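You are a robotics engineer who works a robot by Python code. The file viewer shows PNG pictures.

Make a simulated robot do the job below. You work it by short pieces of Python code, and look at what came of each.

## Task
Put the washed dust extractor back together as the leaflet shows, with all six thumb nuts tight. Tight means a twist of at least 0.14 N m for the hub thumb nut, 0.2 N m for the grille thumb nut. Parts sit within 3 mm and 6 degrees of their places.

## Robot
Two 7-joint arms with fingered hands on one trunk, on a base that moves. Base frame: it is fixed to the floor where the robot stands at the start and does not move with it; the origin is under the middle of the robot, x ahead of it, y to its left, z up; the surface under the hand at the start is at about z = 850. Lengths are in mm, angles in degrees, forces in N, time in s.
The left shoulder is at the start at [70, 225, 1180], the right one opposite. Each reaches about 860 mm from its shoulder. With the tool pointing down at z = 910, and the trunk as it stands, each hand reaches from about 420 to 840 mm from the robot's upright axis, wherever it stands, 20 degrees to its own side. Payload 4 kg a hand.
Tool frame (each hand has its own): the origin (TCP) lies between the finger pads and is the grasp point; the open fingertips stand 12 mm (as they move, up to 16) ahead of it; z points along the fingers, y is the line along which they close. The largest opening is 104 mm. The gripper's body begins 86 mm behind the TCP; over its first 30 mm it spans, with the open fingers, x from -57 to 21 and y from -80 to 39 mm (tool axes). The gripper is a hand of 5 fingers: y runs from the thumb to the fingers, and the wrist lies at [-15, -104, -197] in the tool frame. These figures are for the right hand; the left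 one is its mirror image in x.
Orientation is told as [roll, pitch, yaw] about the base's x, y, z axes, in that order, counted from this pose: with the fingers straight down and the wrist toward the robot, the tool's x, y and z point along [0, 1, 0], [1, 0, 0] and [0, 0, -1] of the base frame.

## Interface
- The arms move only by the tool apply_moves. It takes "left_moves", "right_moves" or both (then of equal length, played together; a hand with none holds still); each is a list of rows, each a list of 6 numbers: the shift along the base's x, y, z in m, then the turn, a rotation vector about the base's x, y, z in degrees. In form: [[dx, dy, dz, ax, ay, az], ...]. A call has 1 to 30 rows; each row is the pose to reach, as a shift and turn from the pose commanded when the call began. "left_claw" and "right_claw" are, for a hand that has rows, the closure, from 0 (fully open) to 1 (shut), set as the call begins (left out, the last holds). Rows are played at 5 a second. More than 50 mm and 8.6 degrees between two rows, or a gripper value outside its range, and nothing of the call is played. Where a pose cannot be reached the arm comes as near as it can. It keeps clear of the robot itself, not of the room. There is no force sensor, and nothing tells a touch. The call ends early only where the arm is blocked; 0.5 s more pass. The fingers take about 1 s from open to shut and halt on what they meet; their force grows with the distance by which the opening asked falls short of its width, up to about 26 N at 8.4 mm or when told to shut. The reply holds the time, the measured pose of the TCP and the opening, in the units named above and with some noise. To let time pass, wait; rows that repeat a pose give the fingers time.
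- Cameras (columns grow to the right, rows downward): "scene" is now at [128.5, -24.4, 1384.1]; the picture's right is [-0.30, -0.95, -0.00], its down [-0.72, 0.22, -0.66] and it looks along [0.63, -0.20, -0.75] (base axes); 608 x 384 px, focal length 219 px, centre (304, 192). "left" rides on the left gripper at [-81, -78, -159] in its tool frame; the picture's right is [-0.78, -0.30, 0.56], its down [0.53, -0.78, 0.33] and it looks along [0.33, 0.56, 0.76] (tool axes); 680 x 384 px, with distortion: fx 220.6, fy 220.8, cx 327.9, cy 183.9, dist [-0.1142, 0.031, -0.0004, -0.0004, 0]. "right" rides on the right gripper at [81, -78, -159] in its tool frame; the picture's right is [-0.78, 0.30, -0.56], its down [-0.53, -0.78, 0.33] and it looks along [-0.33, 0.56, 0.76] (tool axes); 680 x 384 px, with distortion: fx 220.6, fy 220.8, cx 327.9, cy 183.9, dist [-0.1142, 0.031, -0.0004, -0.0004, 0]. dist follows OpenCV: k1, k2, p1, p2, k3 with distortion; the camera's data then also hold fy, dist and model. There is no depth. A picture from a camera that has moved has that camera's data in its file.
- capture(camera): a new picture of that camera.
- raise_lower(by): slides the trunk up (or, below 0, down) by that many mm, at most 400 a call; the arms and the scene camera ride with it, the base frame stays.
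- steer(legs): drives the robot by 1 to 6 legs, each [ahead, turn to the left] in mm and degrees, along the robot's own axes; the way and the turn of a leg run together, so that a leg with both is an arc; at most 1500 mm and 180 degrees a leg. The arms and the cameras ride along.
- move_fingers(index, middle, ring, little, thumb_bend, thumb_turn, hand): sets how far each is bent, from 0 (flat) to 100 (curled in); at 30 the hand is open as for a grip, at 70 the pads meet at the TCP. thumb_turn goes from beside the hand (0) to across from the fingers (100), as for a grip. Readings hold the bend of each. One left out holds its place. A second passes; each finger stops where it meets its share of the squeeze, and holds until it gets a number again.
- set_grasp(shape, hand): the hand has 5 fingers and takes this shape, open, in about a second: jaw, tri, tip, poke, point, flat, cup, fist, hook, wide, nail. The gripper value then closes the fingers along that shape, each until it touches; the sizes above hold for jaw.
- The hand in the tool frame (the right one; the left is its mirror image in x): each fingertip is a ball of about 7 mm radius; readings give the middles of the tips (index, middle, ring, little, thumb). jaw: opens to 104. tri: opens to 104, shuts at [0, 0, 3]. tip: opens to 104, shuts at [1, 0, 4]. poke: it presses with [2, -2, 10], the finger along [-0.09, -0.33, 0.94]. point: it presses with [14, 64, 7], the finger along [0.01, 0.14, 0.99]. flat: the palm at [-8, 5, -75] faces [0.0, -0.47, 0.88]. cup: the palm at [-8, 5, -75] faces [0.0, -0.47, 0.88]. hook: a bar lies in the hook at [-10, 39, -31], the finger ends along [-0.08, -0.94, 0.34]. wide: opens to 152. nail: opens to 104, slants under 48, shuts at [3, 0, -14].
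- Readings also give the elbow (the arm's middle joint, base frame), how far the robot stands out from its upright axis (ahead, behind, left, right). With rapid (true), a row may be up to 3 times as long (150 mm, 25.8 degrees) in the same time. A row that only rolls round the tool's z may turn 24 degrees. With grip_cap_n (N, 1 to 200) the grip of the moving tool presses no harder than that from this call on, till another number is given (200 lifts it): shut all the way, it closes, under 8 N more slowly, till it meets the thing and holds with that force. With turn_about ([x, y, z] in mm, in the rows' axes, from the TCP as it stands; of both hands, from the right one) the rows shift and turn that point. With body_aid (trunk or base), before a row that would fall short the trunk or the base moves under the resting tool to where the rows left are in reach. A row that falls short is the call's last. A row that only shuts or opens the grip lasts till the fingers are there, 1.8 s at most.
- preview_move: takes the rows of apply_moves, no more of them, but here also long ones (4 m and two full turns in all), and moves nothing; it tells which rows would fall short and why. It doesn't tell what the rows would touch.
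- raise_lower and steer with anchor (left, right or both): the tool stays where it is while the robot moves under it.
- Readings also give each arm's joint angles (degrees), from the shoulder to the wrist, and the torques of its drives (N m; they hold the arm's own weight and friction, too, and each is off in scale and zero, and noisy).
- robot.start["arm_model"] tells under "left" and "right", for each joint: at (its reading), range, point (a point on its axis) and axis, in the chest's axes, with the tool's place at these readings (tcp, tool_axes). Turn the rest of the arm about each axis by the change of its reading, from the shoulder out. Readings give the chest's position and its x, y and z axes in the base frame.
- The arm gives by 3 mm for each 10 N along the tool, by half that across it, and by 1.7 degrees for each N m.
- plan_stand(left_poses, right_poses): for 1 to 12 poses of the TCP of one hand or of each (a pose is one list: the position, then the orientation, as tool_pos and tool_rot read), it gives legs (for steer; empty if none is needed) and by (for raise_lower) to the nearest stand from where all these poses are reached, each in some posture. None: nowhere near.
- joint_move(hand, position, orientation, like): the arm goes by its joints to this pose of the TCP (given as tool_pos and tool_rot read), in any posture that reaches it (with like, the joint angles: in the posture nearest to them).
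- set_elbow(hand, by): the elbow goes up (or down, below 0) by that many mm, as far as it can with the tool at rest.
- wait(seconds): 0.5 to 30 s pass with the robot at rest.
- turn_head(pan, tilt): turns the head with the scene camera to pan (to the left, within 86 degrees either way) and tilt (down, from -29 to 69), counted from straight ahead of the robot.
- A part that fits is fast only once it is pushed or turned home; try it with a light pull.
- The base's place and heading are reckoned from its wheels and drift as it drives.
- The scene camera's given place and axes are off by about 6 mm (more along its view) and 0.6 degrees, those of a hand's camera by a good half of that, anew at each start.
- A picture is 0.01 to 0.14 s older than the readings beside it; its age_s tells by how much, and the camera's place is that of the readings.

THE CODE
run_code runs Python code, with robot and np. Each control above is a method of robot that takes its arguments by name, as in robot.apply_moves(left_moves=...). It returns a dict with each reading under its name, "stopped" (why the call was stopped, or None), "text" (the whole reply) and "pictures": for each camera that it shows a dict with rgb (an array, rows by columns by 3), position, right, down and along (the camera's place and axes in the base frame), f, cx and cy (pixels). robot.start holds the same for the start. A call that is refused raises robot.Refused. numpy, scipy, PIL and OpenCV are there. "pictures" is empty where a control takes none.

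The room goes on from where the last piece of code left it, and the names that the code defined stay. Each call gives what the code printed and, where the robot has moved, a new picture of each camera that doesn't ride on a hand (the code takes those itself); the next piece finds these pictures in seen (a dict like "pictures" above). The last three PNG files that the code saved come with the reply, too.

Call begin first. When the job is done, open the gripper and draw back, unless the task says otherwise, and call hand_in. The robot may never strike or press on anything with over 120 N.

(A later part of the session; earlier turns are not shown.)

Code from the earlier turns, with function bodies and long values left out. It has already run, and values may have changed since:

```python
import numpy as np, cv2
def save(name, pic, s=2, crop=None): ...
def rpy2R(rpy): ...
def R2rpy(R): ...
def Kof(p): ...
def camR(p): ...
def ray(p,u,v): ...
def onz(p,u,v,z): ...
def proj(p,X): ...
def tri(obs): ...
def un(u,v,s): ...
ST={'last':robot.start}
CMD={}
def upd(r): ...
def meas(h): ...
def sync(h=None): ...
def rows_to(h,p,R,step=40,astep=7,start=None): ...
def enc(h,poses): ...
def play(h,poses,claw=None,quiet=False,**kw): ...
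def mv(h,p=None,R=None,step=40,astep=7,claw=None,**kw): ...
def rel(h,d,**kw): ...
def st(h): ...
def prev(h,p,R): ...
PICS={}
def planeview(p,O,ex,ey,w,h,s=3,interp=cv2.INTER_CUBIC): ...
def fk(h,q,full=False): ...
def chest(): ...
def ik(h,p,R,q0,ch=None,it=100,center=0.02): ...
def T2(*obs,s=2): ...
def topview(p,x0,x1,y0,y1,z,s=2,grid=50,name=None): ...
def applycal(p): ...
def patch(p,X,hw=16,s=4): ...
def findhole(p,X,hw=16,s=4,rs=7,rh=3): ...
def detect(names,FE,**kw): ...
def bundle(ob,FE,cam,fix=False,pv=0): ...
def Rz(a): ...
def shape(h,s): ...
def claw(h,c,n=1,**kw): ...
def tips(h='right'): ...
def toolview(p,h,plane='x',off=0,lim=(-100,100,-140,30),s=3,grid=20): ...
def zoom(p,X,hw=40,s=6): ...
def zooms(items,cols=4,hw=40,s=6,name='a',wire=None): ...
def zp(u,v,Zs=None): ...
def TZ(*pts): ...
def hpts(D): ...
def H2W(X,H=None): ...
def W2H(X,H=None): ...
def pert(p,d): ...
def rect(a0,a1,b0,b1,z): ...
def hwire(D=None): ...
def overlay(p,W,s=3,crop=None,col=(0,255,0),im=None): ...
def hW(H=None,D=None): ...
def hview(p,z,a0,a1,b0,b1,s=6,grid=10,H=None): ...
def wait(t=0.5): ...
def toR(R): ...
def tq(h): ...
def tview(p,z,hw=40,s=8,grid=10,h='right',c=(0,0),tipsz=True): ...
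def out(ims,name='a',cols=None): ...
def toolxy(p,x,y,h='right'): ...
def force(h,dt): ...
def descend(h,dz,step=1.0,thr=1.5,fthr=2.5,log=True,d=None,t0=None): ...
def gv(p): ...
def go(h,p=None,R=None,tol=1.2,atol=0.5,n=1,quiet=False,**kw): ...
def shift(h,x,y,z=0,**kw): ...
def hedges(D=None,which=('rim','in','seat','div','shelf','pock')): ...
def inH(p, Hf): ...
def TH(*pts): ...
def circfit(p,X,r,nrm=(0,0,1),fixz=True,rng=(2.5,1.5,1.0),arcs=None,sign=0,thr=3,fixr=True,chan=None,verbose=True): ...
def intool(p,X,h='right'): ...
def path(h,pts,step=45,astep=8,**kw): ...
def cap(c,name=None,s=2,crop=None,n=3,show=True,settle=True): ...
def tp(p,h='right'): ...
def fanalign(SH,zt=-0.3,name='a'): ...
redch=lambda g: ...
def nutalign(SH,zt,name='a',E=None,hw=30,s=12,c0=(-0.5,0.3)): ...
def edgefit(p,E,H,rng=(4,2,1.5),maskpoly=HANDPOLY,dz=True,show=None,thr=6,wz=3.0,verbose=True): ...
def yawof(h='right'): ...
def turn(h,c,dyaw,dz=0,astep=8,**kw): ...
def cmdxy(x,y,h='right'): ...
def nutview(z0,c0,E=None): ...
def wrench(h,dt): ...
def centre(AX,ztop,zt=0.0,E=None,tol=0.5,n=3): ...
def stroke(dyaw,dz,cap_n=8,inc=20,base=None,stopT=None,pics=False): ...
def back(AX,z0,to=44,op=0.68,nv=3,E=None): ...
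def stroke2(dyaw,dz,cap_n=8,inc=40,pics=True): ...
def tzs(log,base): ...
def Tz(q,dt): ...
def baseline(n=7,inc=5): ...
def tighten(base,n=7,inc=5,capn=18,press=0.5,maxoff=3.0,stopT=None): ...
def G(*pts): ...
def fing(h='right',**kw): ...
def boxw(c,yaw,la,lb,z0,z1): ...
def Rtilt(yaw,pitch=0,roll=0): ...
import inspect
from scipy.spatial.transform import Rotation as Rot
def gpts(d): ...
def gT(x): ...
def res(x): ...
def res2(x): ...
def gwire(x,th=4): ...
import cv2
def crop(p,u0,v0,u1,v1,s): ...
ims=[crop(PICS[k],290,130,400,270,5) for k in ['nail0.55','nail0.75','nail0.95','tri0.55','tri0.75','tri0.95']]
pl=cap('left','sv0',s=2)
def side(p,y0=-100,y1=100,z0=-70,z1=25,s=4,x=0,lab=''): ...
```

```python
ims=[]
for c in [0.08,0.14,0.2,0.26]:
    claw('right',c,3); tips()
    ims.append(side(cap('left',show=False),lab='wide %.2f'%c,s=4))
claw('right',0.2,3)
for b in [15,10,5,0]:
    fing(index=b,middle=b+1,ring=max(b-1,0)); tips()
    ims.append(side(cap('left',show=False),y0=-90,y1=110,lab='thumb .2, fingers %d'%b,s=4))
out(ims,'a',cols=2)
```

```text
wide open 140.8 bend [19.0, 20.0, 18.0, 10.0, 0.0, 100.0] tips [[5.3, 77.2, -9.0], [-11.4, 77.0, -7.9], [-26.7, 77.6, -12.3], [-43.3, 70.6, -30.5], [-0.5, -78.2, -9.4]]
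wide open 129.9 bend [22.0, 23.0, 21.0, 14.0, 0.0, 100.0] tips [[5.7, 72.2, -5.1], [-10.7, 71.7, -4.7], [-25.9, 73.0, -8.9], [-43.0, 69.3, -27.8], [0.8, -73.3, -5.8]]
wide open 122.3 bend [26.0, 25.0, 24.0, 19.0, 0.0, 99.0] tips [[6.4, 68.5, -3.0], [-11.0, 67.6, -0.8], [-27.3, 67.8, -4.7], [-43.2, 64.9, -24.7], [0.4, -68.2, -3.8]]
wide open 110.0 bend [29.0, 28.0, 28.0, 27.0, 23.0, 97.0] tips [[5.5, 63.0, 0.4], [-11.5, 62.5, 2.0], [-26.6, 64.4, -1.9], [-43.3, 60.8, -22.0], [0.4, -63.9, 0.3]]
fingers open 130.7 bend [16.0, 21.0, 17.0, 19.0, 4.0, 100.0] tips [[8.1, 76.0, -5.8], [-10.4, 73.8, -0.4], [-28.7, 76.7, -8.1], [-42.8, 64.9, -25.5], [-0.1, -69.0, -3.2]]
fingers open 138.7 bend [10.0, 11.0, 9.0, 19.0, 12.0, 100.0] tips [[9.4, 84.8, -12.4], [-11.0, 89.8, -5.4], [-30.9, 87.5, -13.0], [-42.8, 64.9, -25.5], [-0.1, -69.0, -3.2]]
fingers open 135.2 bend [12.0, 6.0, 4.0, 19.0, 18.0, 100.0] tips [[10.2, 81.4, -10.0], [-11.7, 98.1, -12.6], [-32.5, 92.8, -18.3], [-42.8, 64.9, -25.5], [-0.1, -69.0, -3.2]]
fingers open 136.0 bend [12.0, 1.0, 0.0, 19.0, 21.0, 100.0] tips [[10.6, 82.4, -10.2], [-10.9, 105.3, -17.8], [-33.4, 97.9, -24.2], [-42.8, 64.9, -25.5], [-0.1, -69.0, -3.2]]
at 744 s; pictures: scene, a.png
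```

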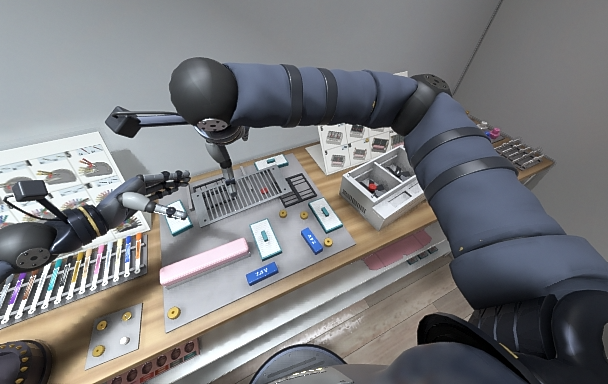

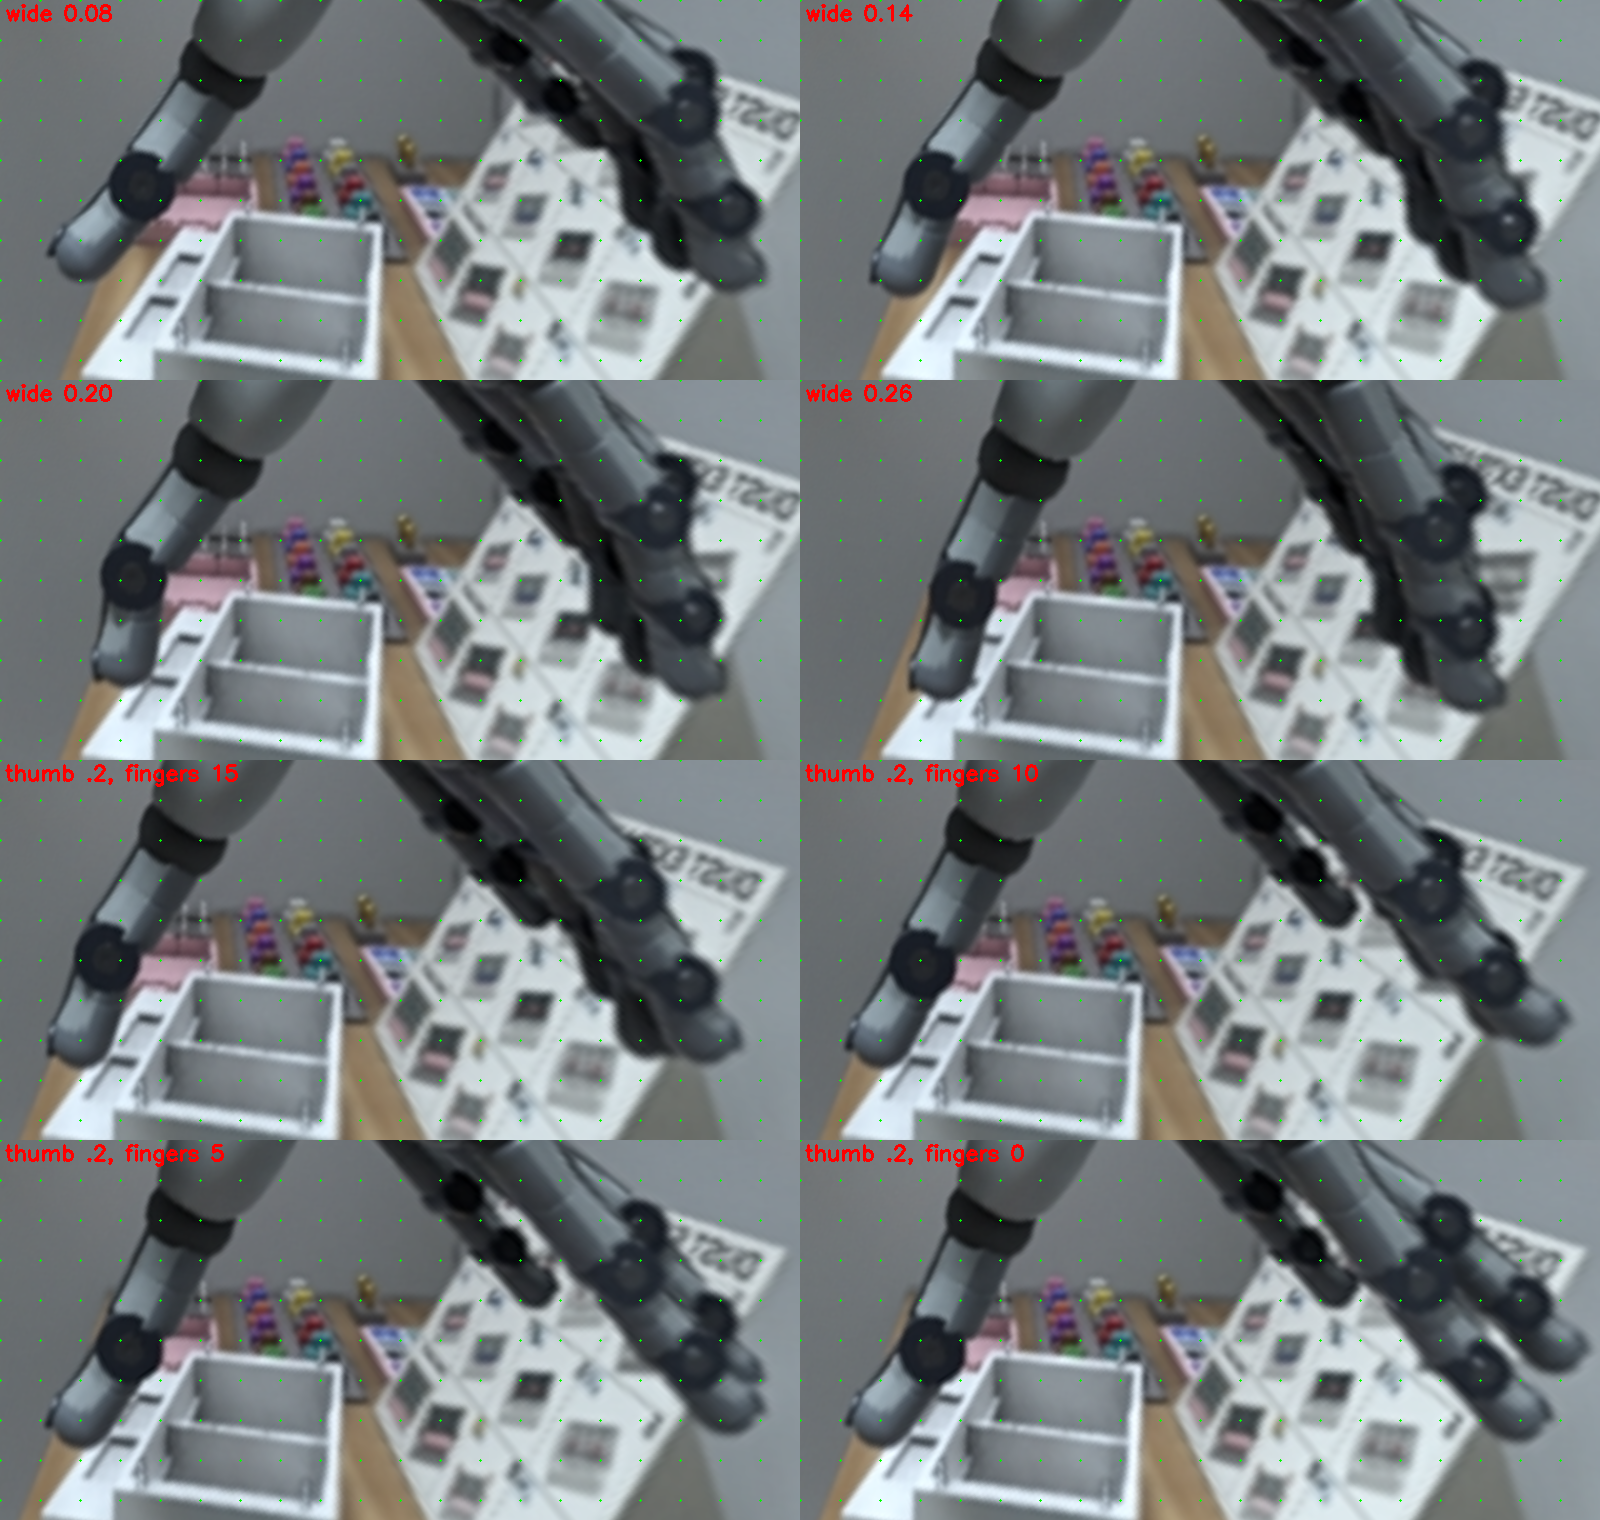

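```python
shape('right','nail')
ims=[]
for c in [0.5,0.58,0.66,0.74,0.82,0.92]:
    claw('right',c,3); tips()
    ims.append(side(cap('left',show=False),y0=-50,y1=50,z0=-50,z1=20,lab='nail %.2f'%c,s=6,x=3))
out(ims,'a',cols=3)
```

```text
nail open 52.3 bend [57.0, 93.0, 95.0, 96.0, 38.0, 100.0] tips [[-0.5, 33.2, -11.2], [-9.5, -4.8, -47.0], [-24.4, -6.8, -54.7], [-35.7, -7.9, -62.2], [0.5, -34.3, -12.0]]
nail open 44.2 bend [62.0, 93.0, 95.0, 96.0, 40.0, 100.0] tips [[0.8, 28.9, -13.4], [-9.5, -4.8, -47.0], [-24.4, -6.8, -54.7], [-36.0, -7.5, -62.1], [1.3, -29.5, -15.3]]
nail open 34.1 bend [68.0, 93.0, 95.0, 96.0, 48.0, 100.0] tips [[1.9, 23.6, -13.1], [-9.5, -4.8, -47.0], [-24.4, -6.8, -54.7], [-36.6, -8.6, -61.3], [2.3, -26.0, -14.9]]
nail open 25.6 bend [71.0, 93.0, 95.0, 96.0, 50.0, 100.0] tips [[2.0, 19.9, -12.3], [-9.5, -4.8, -47.0], [-24.4, -6.8, -54.7], [-36.6, -8.1, -62.4], [1.4, -20.6, -15.3]]
nail open 19.4 bend [72.0, 93.0, 95.0, 96.0, 50.0, 100.0] tips [[3.2, 16.7, -13.2], [-9.5, -4.8, -47.0], [-24.4, -6.8, -54.7], [-37.0, -8.1, -61.1], [2.7, -18.1, -15.1]]
nail open 8.6 bend [74.0, 93.0, 95.0, 96.0, 50.0, 100.0] tips [[4.1, 10.9, -13.4], [-9.5, -4.8, -47.0], [-24.4, -6.8, -54.7], [-36.2, -7.5, -61.8], [4.2, -11.7, -15.0]]
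at 757 s; pictures: scene, a.png
```

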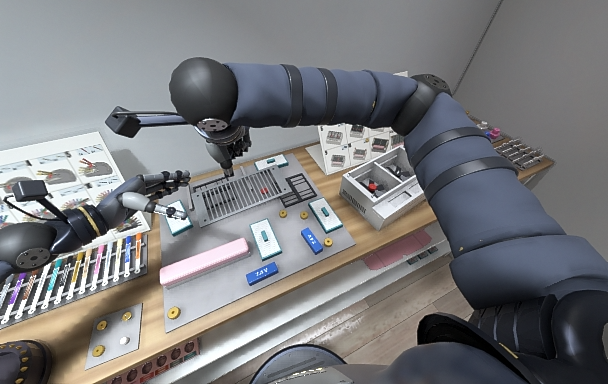

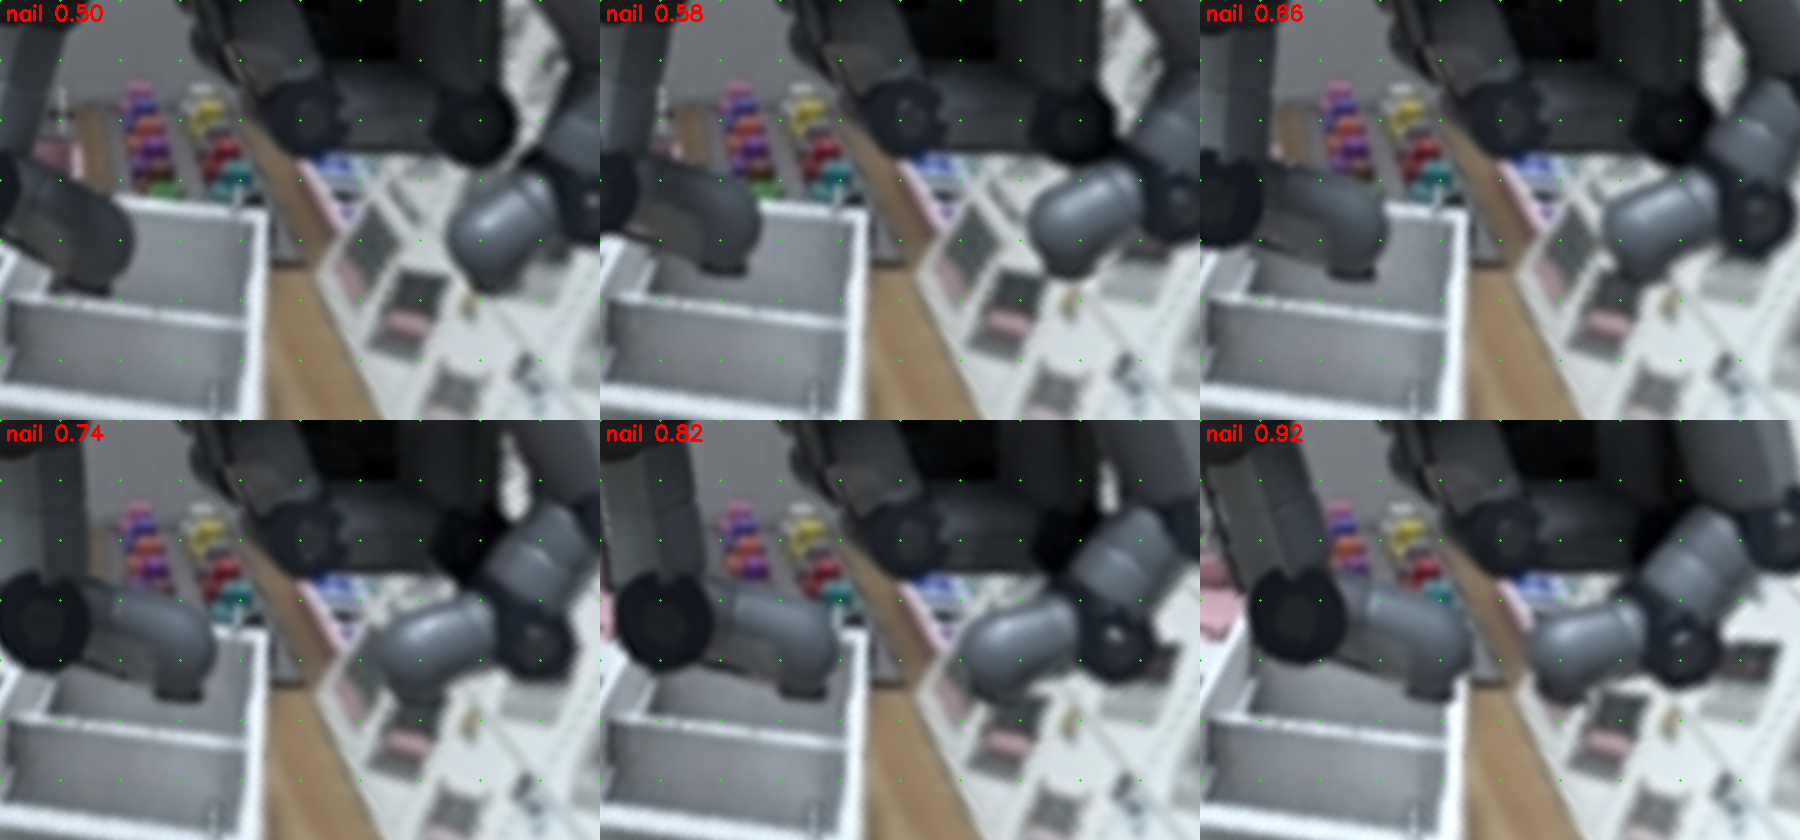

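```python
sync('left'); sync('right')
mv('left',[590,200,1090],[-60,0,0])
mv('left',[600,230,1060],[-10,0,10])
shape('right','tip'); shape('left','tip')
claw('right',0.28,3); claw('left',0.28,3)
tips('right'); tips('left')
print(np.round(Rtilt(10,-7,10),3))
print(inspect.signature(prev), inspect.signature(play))
```

```text
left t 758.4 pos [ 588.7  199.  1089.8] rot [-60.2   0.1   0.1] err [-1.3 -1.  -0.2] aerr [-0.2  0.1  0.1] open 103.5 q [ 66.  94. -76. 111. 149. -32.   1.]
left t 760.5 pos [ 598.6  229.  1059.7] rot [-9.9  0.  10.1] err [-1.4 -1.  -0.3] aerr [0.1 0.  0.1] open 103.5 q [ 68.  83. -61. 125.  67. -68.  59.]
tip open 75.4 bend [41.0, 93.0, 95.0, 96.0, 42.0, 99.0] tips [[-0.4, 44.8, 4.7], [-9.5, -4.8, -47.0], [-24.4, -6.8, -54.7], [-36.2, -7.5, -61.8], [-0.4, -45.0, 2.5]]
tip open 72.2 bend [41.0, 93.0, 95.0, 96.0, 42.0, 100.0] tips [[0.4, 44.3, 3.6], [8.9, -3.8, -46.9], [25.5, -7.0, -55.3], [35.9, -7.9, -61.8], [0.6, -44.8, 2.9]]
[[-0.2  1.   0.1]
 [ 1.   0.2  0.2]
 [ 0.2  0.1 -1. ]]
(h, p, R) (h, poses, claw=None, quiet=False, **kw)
at 765 s; pictures: scene
```

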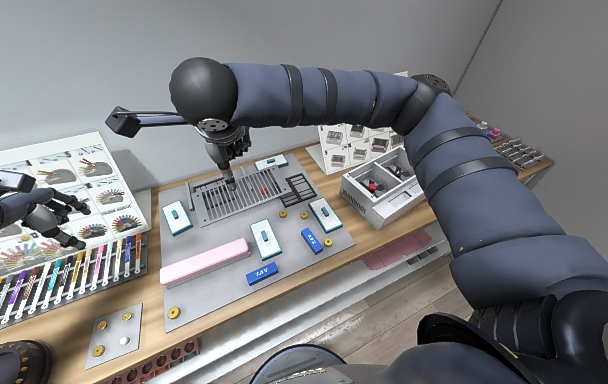

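```python
print(type(CMD['right']), CMD['right'])
import dis
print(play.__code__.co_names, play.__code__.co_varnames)
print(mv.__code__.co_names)
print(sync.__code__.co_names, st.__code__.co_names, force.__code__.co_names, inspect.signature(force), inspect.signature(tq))
print(ST['last'].keys())
```

```text
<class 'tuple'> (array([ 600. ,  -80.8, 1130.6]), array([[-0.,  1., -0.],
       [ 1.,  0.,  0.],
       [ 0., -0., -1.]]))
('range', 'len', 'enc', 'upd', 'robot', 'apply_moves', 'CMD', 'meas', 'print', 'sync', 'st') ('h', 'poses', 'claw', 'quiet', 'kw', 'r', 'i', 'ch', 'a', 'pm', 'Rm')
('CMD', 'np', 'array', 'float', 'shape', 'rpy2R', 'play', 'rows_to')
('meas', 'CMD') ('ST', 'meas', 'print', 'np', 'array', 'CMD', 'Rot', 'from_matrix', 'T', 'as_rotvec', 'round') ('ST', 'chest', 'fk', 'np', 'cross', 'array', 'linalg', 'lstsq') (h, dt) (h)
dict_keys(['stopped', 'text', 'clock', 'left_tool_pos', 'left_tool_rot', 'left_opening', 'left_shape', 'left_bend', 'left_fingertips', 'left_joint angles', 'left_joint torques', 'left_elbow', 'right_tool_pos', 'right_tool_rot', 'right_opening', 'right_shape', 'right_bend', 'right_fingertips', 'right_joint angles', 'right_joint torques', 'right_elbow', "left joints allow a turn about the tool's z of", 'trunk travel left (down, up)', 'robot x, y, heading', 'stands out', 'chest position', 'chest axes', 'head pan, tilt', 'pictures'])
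at 765 s; pictures: none, as the robot has not moved
```

```python
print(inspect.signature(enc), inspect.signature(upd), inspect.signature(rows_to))
from scipy.spatial.transform import Slerp
R0=np.array([[0,1,0],[1,0,0],[0,0,-1.]])
def Rxyz(r,p,y): return Rot.from_euler('xyz',[r,p,y],degrees=True).as_matrix()
def rowof(h,P,R):
    P0,Rc=CMD[h]
    return [float(v) for v in list((np.array(P)-P0)/1000)+list(np.degrees(Rot.from_matrix(R@Rc.T).as_rotvec()))]
def both(seq,quiet=False,**kw):
    # seq: list of ((PL,RL),(PR,RR))
    for i in range(0,len(seq),30):
        ch=seq[i:i+30]
        r=robot.apply_moves(left_moves=[rowof('left',*c[0]) for c in ch],right_moves=[rowof('right',*c[1]) for c in ch],**kw)
        upd(r)
        CMD['left']=(np.array(ch[-1][0][0],float),ch[-1][0][1]); CMD['right']=(np.array(ch[-1][1][0],float),ch[-1][1][1])
        if r['stopped'] or 'short' in r['text']:
            print('STOP',r['stopped'],r['text'][:600]); return r
    if not quiet: st('left'); st('right')
    return r
GL=156.0
GG=dict(aL=10,aR=10,cL=-1,cR=-2,gL=12,gR=12,tilt=10)
def hands(G,g=None):
    # G=[x,y,z,roll,pitch,yaw] of the plate's top centre
    g=g or GG
    Rp=Rxyz(*G[3:6]); t=np.array(G[:3],float); o=[]
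    for s,a,c,gap in ((1,g['aL'],g['cL'],g['gL']),(-1,g['aR'],g['cR'],g['gR'])):
        Rh=Rp@Rxyz(-s*g['tilt'],0,0)@R0
        m=t+Rp@np.array([a,s*(GL+7+gap),c])
        o.append((m-3.5*Rh[:,2],Rh))
    return tuple(o)
G0=np.array([773.0,-73.5,877.3,-1.45,-7.3,10.5])
Hh=hands(G0+[0,0,50,0,0,0])
print(Hh)
print(prev('left',*hands(G0)[0])); print(prev('right',*hands(G0)[1]))
mv('right',Hh[1][0]+[0,0,60],Hh[1][1]); mv('left',Hh[0][0]+[0,0,60],Hh[0][1])
mv('right',*Hh[1]); mv('left',*Hh[0])
a=cap('left','a',s=2); b=cap('right','b',s=2)
```

```text
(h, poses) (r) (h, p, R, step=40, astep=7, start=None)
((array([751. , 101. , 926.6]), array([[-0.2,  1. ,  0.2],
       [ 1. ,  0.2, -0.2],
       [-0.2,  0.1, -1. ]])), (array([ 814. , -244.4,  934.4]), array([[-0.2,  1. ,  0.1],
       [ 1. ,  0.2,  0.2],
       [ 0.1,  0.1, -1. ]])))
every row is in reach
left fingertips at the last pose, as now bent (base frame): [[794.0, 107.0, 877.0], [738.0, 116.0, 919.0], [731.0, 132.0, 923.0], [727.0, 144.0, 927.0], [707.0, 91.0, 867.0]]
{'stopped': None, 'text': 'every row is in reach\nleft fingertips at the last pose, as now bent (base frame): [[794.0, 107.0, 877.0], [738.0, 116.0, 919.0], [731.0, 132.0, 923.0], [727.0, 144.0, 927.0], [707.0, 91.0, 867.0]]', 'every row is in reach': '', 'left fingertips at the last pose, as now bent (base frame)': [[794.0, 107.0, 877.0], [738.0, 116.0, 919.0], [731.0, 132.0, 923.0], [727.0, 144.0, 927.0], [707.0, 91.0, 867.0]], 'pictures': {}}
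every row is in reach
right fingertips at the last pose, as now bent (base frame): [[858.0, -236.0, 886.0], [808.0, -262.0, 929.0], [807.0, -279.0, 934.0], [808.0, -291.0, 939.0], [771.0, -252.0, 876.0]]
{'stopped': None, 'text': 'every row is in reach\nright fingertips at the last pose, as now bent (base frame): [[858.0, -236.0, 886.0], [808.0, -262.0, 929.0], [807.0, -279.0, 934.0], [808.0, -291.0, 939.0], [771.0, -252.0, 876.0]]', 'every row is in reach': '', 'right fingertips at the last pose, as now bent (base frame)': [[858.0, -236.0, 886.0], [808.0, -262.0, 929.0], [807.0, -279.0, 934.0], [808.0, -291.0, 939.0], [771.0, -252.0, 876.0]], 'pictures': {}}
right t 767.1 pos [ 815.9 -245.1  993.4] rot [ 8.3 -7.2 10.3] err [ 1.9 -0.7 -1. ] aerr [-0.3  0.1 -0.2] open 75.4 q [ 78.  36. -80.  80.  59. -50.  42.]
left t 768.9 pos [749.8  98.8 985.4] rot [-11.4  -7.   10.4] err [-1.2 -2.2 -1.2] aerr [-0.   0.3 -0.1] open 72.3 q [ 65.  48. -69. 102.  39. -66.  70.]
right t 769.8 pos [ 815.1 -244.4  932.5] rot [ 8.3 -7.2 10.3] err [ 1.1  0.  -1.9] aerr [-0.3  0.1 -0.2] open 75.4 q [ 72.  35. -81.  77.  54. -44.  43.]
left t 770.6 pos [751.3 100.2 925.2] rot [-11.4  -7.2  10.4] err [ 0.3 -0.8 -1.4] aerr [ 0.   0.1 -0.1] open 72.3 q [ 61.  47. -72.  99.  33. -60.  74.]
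at 772 s; pictures: scene, a.png, b.png
```

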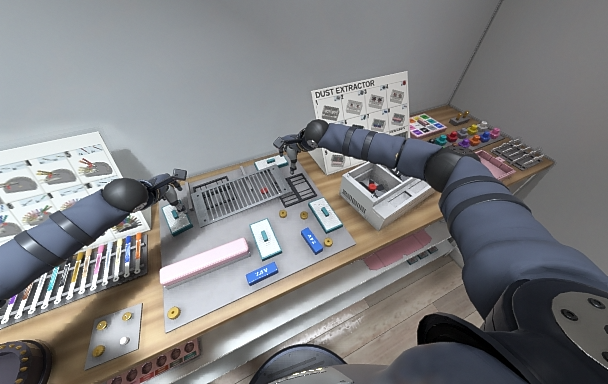

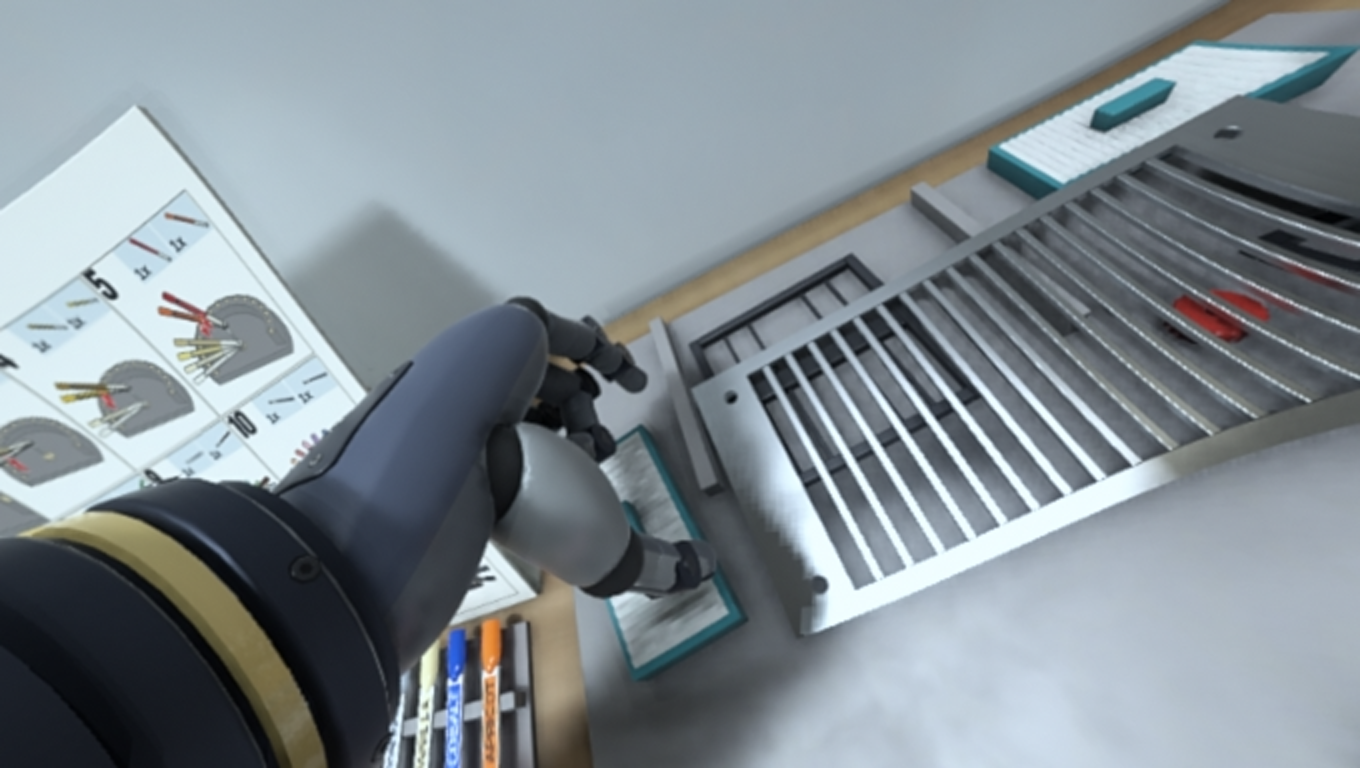

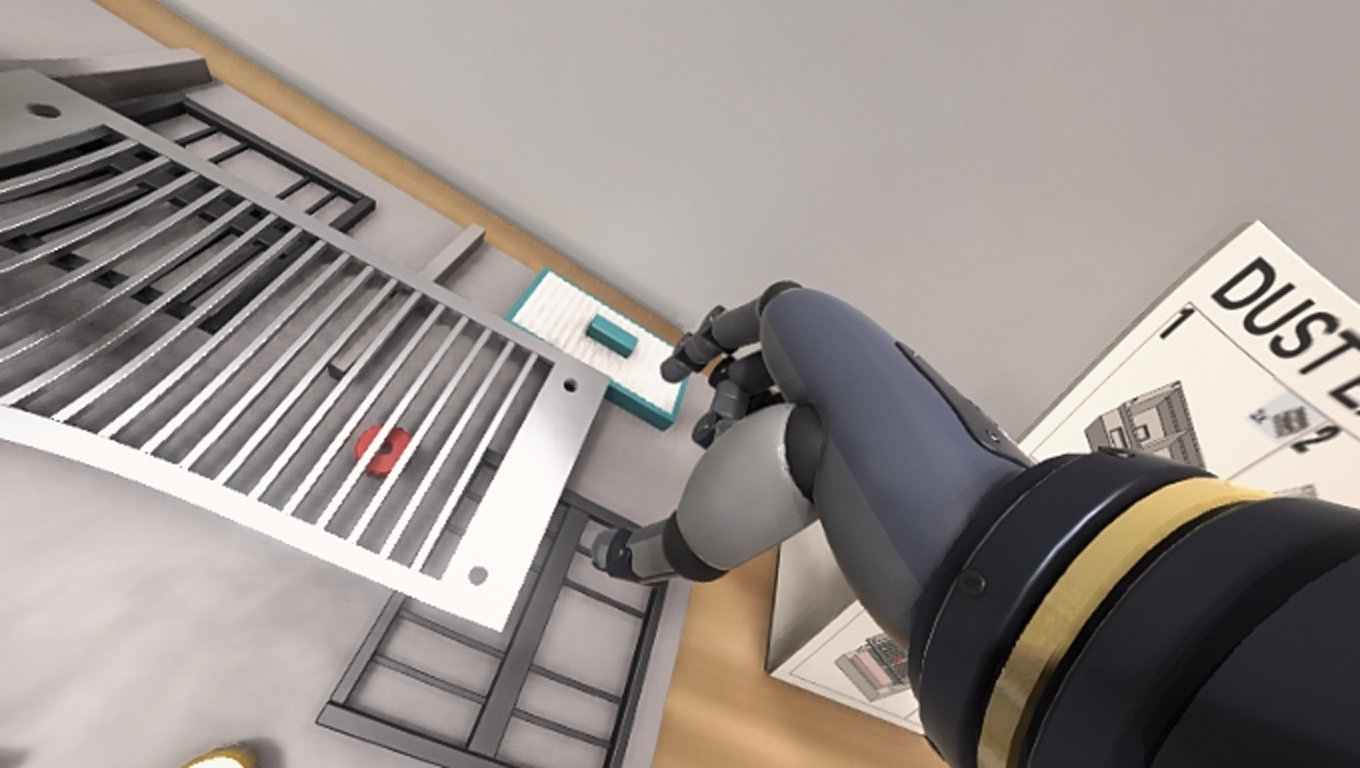

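```python
GG.update(gL=5,gR=5)
both([hands(G0+[0,0,z,0,0,0]) for z in (40,30,20,10,10)])
def plateview(p,G,b0,b1,s=5,c=0):
    Rp=Rxyz(*G[3:6]); t=np.array(G[:3],float)
    A=np.arange(90,-90,-1/s); B=np.arange(b1,b0,-1/s)
    BB,AA=np.meshgrid(B,A)
    X=t+np.stack([AA.ravel(),BB.ravel(),np.full(AA.size,c)],1)@Rp.T
    uv=np.array(proj(p,X)).reshape(-1,2).astype(np.float32)
    im=cv2.remap(p['rgb'],uv[:,0].reshape(AA.shape),uv[:,1].reshape(AA.shape),cv2.INTER_CUBIC)
    f=lambda a,b:(int((b1-b)*s),int((90-a)*s))
    for sb in (1,-1):
        cv2.rectangle(im,f(69,sb*GL),f(-69,0),(0,255,0),1)
        for sa in (1,-1): cv2.circle(im,f(sa*52.2,sb*137.8),int(3.75*s),(0,255,0),1)
    for h in ('left','right'):
        P,R=meas(h)
        for k in (0,4):
            w=Rp.T@(P+R@np.array(ST['last'][h+'_fingertips'][k])-t)
            cv2.circle(im,f(w[0],w[1]),7*s,(255,255,0),1)
    return im
def balls(G):
    Rp=Rxyz(*G[3:6]); t=np.array(G[:3],float)
    for h in ('left','right'):
        P,R=meas(h)
        print(h,[np.round(Rp.T@(P+R@np.array(ST['last'][h+'_fingertips'][k])-t),1).tolist() for k in (0,4)],'tool x',[ST['last'][h+'_fingertips'][k][0] for k in (0,4)])
print(ST['last']['left_fingertips'])
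a=cap('left',show=False); b=cap('right',show=False)
balls(G0)
out([plateview(a,G0,60,200),plateview(b,G0,-200,-60)],'a')
```

```text
left t 773.0 pos [751.   93.5 885.6] rot [-11.3  -7.2  10.4] err [-1.3 -0.6 -1.2] aerr [ 0.1  0.1 -0.1] open 72.3 q [ 57.  45. -73.  96.  29. -57.  75.]
right t 773.0 pos [ 812.9 -238.2  892.8] rot [ 8.3 -7.3 10.4] err [ 0.2 -0.7 -1.4] aerr [-0.2 -0.  -0.1] open 75.4 q [ 69.  33. -83.  74.  51. -41.  45.]
[[0.4, 44.3, 3.6], [8.9, -3.8, -46.9], [25.5, -7.0, -55.3], [35.9, -7.9, -61.8], [0.6, -44.8, 2.9]]
left [[54.5, 167.3, 7.4], [-34.6, 167.8, 8.2]] tool x [0.4, 0.6]
right [[56.1, -169.1, 4.9], [-33.7, -169.2, 7.2]] tool x [-0.4, -0.4]
at 774 s; pictures: scene, a.png
```

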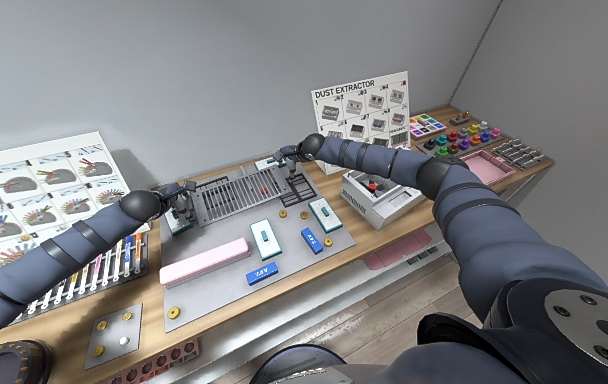

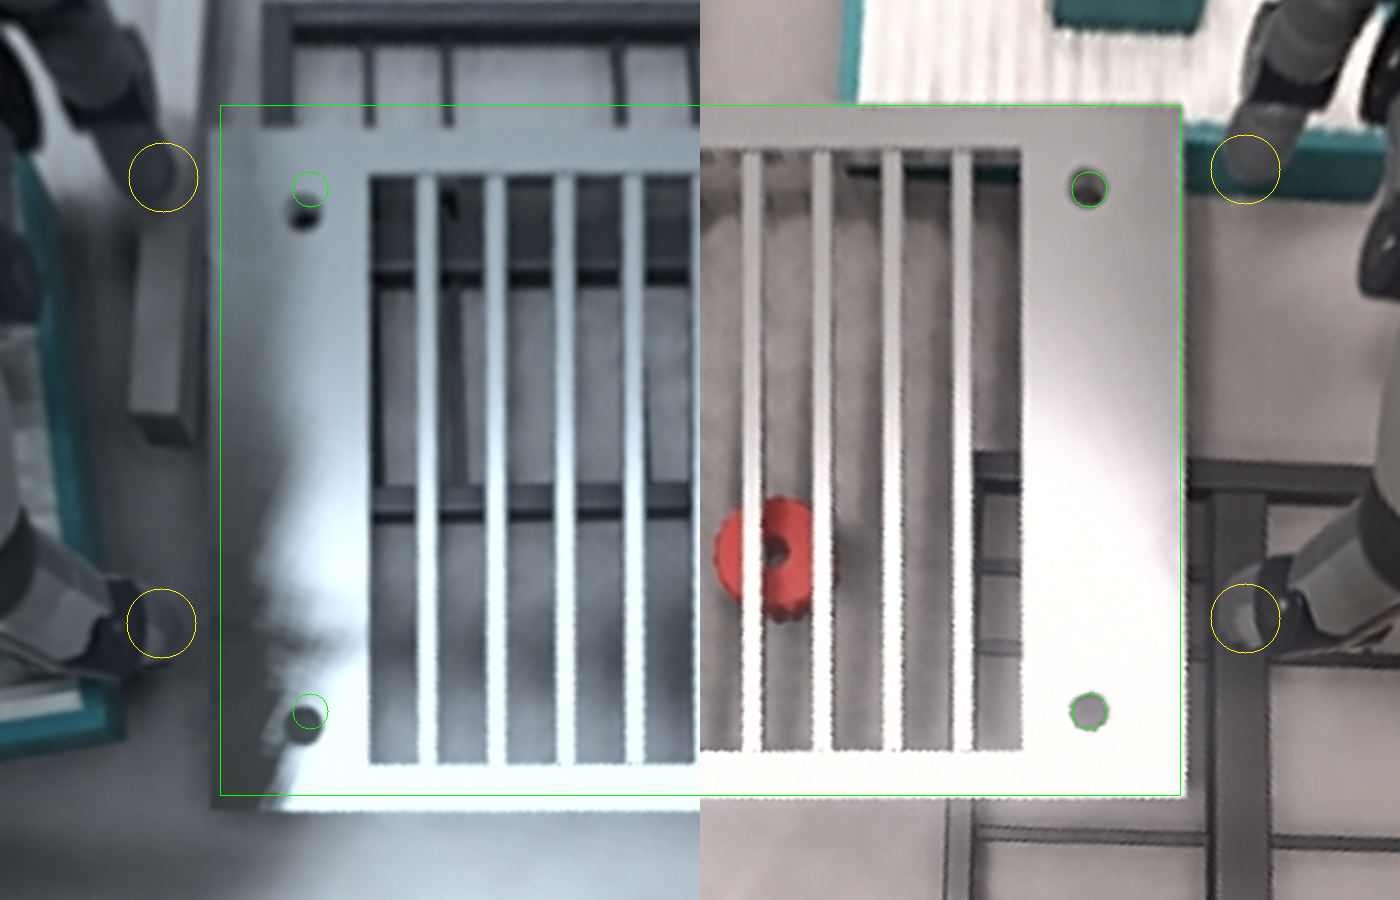

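```python
print(descend('left',10.5,step=1.0,fthr=4))
balls(G0)
print(descend('right',9.5,step=1.0,fthr=4))
balls(G0)
```

```text
p [752.9  94.4 886.3] e [1.4 1.2 1.9] F [-1.6  0.6  1.4] op 72.3
contact at [752.9  94.4 886.3] F [-1.6  0.6  1.4] e [1.4 1.2 1.9]
True
left [[56.2, 168.2, 8.1], [-32.9, 168.7, 8.9]] tool x [0.4, 0.6]
right [[56.1, -169.1, 4.9], [-33.7, -169.2, 7.2]] tool x [-0.4, -0.4]
p [ 813.2 -236.3  893.2] e [0.1 1.7 1.6] F [-0.5  0.1  0.3] op 75.4
contact at [ 813.2 -236.3  893.2] F [-0.5  0.1  0.3] e [0.1 1.7 1.6]
True
left [[56.2, 168.2, 7.9], [-32.9, 168.7, 8.7]] tool x [0.4, 0.6]
right [[56.6, -167.5, 5.6], [-33.2, -167.5, 7.8]] tool x [-0.4, -0.4]
at 775 s; pictures: scene
```

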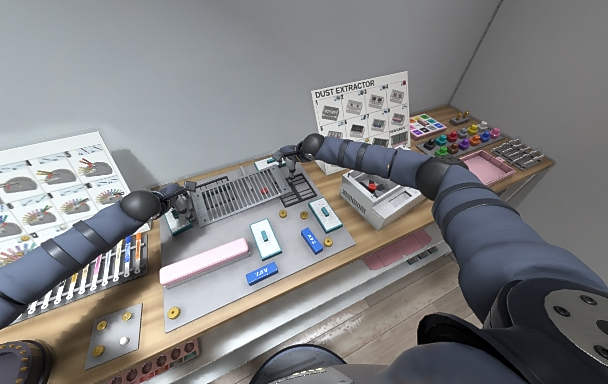

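```python
print(CMD['left'][0],hands(G0)[0][0],CMD['right'][0],hands(G0)[1][0])
print(descend('left',9,step=1.5,thr=4,fthr=5))
balls(G0)
print(descend('right',9,step=1.5,thr=4,fthr=5))
balls(G0)
```

```text
[752.3  94.1 885.8] [752.3  94.1 876.8] [ 812.7 -237.5  893.2] [ 812.7 -237.5  884.2]
p [752.5  92.5 882.8] e [-0.4 -1.9 -1.8] F [-0.1  0.2  0.2] op 72.3
p [752.4  93.4 882. ] e [-0.5 -1.  -1.1] F [-1.4  0.6  1.1] op 72.3
p [752.7  92.7 880.2] e [-0.2 -1.7 -1.4] F [ 0.6 -0.1 -0.5] op 72.3
p [752.3  93.1 878. ] e [-0.6 -1.3 -2.1] F [ 0.9 -0.  -1. ] op 72.3
p [752.6  92.8 877.6] e [-0.3 -1.6 -1. ] F [-1.3  0.4  2.5] op 72.3
p [751.9  92.  877.6] e [-1.  -2.4  0.5] F [ 0.3 -0.6  2.9] op 75.1
False
left [[54.9, 165.7, -0.1], [-35.4, 166.8, 0.1]] tool x [0.0, 0.6]
right [[55.2, -167.9, 4.4], [-34.6, -167.6, 6.7]] tool x [-0.4, -0.4]
p [ 813.2 -238.8  891.9] e [ 1.2 -2.   1.5] F [-0.4 -0.4  0.3] op 75.4
p [ 813.1 -237.   890.9] e [ 1.1 -0.2  2. ] F [-1.1 -0.4  0.7] op 75.4
p [ 812.5 -238.   889. ] e [ 0.5 -1.2  1.6] F [-1.1 -0.3  0.7] op 75.4
p [ 812.1 -237.2  887.6] e [ 0.1 -0.4  1.7] F [-0.5 -0.1  0.3] op 75.4
p [ 812.5 -238.1  885. ] e [ 0.5 -1.3  0.6] F [ 0.  -0.1 -0.1] op 75.4
p [ 812.9 -237.6  885.2] e [ 0.9 -0.8  2.3] F [ 0.1  0.1 -0.2] op 75.4
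False
left [[55.3, 166.5, -0.1], [-35.0, 167.7, 0.1]] tool x [0.0, 0.6]
right [[55.1, -168.5, -2.3], [-34.7, -168.6, -0.1]] tool x [-0.4, -0.4]
at 782 s; pictures: scene
```

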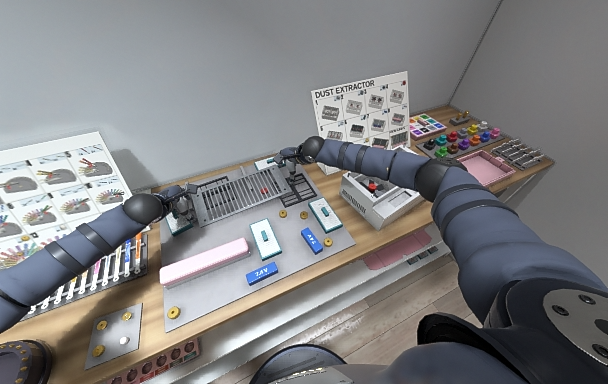

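```python
GG.update(cL=-0.3,cR=-3.2)
both([hands(G0)]*2,quiet=True)
T0={h:np.array(tq(h)) for h in ('left','right')}
def FF():
    return {h:np.round(force(h,np.array(tq(h))-T0[h]),1) for h in ('left','right')}
for g in [3,1.5,0,-1,-2,-3]:
    GG.update(gL=g,gR=g)
    both([hands(G0)]*2,quiet=True)
    print('gap',g,FF()); balls(G0)
a=cap('left',show=False); b=cap('right',show=False)
out([plateview(a,G0,60,200),plateview(b,G0,-200,-60)],'a')
```

```text
gap 3 {'left': array([ 0.6,  1.5, -0.8]), 'right': array([-0.6, -0. ,  0.3])}
left [[54.2, 166.3, -0.2], [-34.9, 166.7, 0.1]] tool x [0.2, 0.6]
right [[55.4, -167.4, -4.9], [-35.7, -166.4, -3.5]] tool x [-0.4, 0.4]
gap 1.5 {'left': array([-0.5,  1.7,  0.2]), 'right': array([ 0.4,  0.5, -0.6])}
left [[54.1, 166.2, -0.4], [-35.1, 166.4, -0.3]] tool x [0.2, 0.6]
right [[55.6, -164.0, -3.9], [-35.5, -162.9, -2.4]] tool x [-0.4, 0.4]
gap 0 {'left': array([-1. ,  3.1,  1.2]), 'right': array([-0.6, -0.4,  0.1])}
left [[54.0, 164.2, -0.1], [-35.1, 164.4, -0.1]] tool x [0.2, 0.6]
right [[55.6, -162.3, -3.2], [-35.5, -161.2, -1.7]] tool x [-0.4, 0.4]
gap -1 {'left': array([-1.5,  3. ,  0.7]), 'right': array([-1. , -1.2,  1.1])}
left [[54.0, 162.7, 1.1], [-36.4, 164.2, 0.6]] tool x [0.2, 1.8]
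right [[55.0, -162.5, -3.5], [-36.1, -161.5, -2.0]] tool x [-0.4, 0.4]
gap -2 {'left': array([-0.5,  3.4,  1.7]), 'right': array([ 1.1, -2.1,  1. ])}
left [[53.8, 161.3, -0.1], [-29.1, 161.3, -0.6]] tool x [0.3, 0.4]
right [[53.5, -162.0, -3.5], [-35.7, -162.9, -1.9]] tool x [-0.4, -1.3]
gap -3 {'left': array([-3.2,  3.7,  2.9]), 'right': array([-0.2, -3.1,  0.6])}
left [[48.0, 162.7, -0.3], [-32.9, 162.8, 1.0]] tool x [1.6, 1.4]
right [[44.6, -161.8, -2.6], [-27.1, -162.7, -2.7]] tool x [-0.7, -1.9]
at 788 s; pictures: scene, a.png
```

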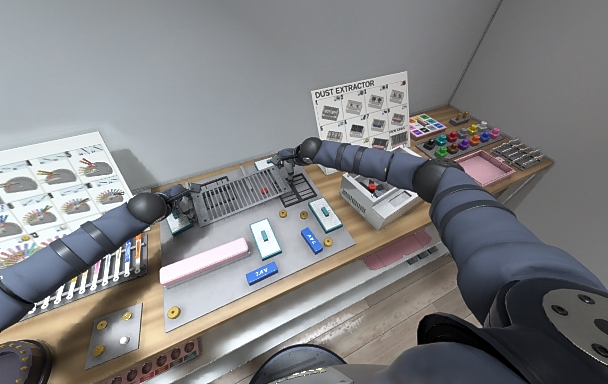

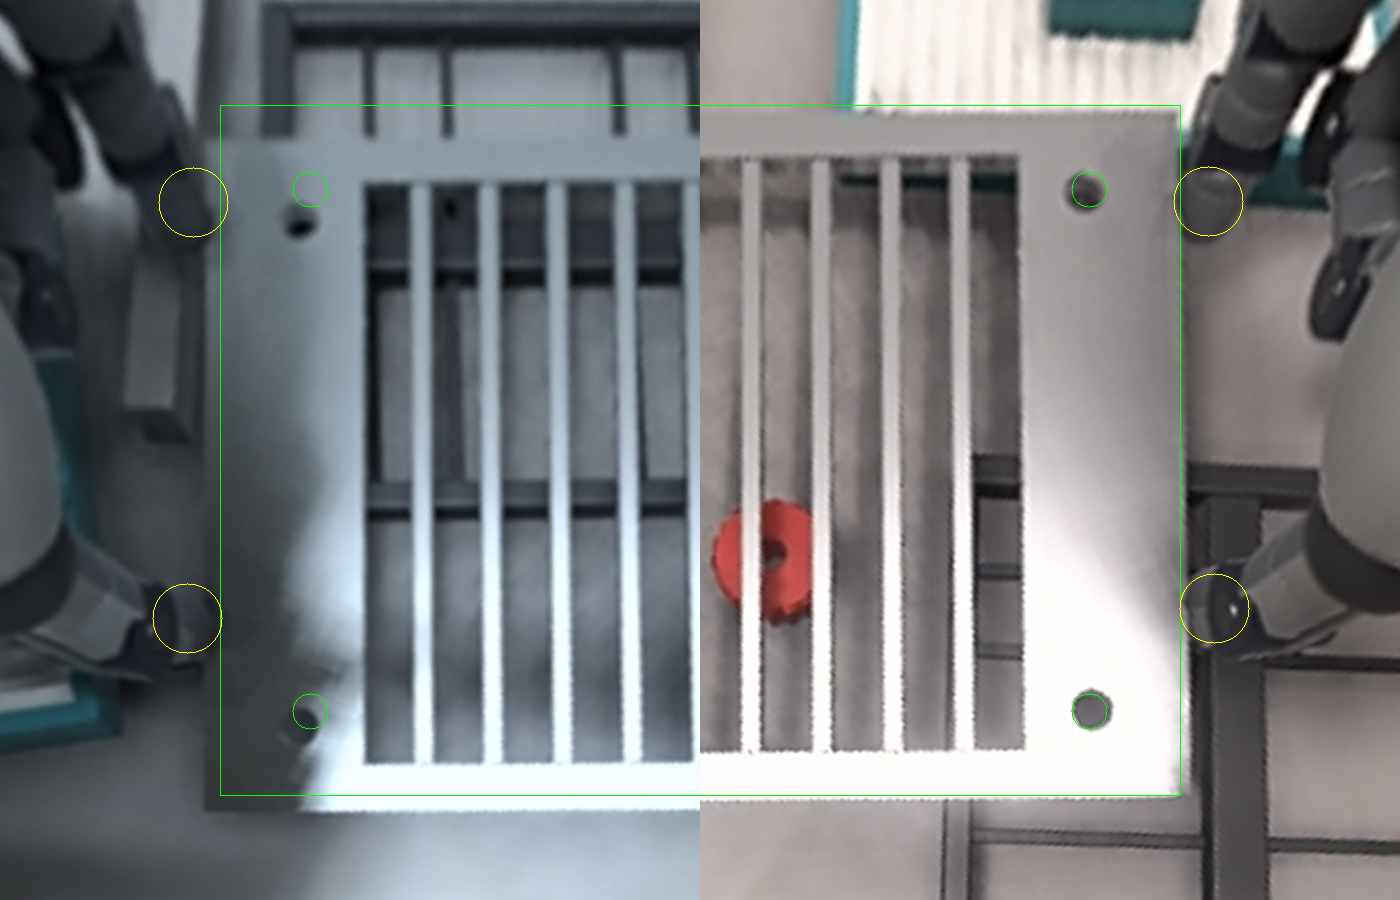

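```python
tips('left');tips('right')
for g in [-4,-5,-5,-5]:
    GG.update(gL=g,gR=g)
    both([hands(G0)]*3,quiet=True)
    print('gap',g,FF()); balls(G0)
tips('left');tips('right')
a=cap('left',show=False); b=cap('right',show=False)
out([plateview(a,G0,60,200),plateview(b,G0,-200,-60)],'a')
```

```text
tip open 69.2 bend [44.0, 94.0, 96.0, 97.0, 42.0, 100.0] tips [[0.9, 40.4, 3.8], [9.0, -3.4, -49.8], [25.3, -7.7, -56.3], [36.5, -7.9, -62.7], [1.9, -42.9, 2.5]]
tip open 73.1 bend [43.0, 96.0, 98.0, 99.0, 42.0, 100.0] tips [[-0.4, 40.5, 3.7], [-8.7, -4.0, -51.0], [-25.5, -6.7, -60.5], [-35.5, -7.1, -66.3], [-1.8, -40.9, 3.3]]
gap -4 {'left': array([-4.3,  4.7,  2.2]), 'right': array([ 0.3, -3.9,  0.2])}
left [[50.8, 161.2, 0.8], [-33.0, 162.8, 1.9]] tool x [1.2, 2.6]
right [[51.1, -161.4, -3.3], [-32.7, -161.4, -1.2]] tool x [-1.6, -1.7]
gap -5 {'left': array([-4.3,  6.2,  2.5]), 'right': array([ 1. , -5. ,  0.1])}
left [[49.8, 160.7, -0.5], [-34.0, 162.1, 0.6]] tool x [1.2, 2.6]
right [[50.9, -161.0, -3.2], [-34.6, -162.4, -1.4]] tool x [-1.6, -3.3]
gap -5 {'left': array([-4.3,  6.1,  2.4]), 'right': array([ 0.4, -5.1,  0.2])}
left [[49.7, 160.7, -0.4], [-34.1, 162.1, 0.6]] tool x [1.2, 2.6]
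right [[50.7, -161.0, -3.3], [-34.8, -162.4, -1.4]] tool x [-1.6, -3.3]
gap -5 {'left': array([-4.4,  6. ,  2.5]), 'right': array([ 0.4, -5.2,  0.4])}
left [[49.8, 160.7, -0.5], [-34.0, 162.1, 0.6]] tool x [1.2, 2.6]
right [[50.8, -161.1, -3.3], [-33.8, -162.2, -1.8]] tool x [-1.6, -3.0]
tip open 69.3 bend [44.0, 94.0, 96.0, 97.0, 42.0, 100.0] tips [[1.2, 41.5, 4.0], [9.0, -3.4, -49.8], [25.0, -7.2, -56.7], [36.5, -7.9, -62.7], [2.6, -42.3, 2.1]]
tip open 74.4 bend [42.0, 94.0, 96.0, 97.0, 42.0, 100.0] tips [[-1.6, 41.9, 4.9], [-9.0, -3.4, -48.9], [-24.6, -7.3, -56.5], [-36.6, -7.9, -62.4], [-3.0, -42.7, 3.3]]
at 793 s; pictures: scene, a.png
```

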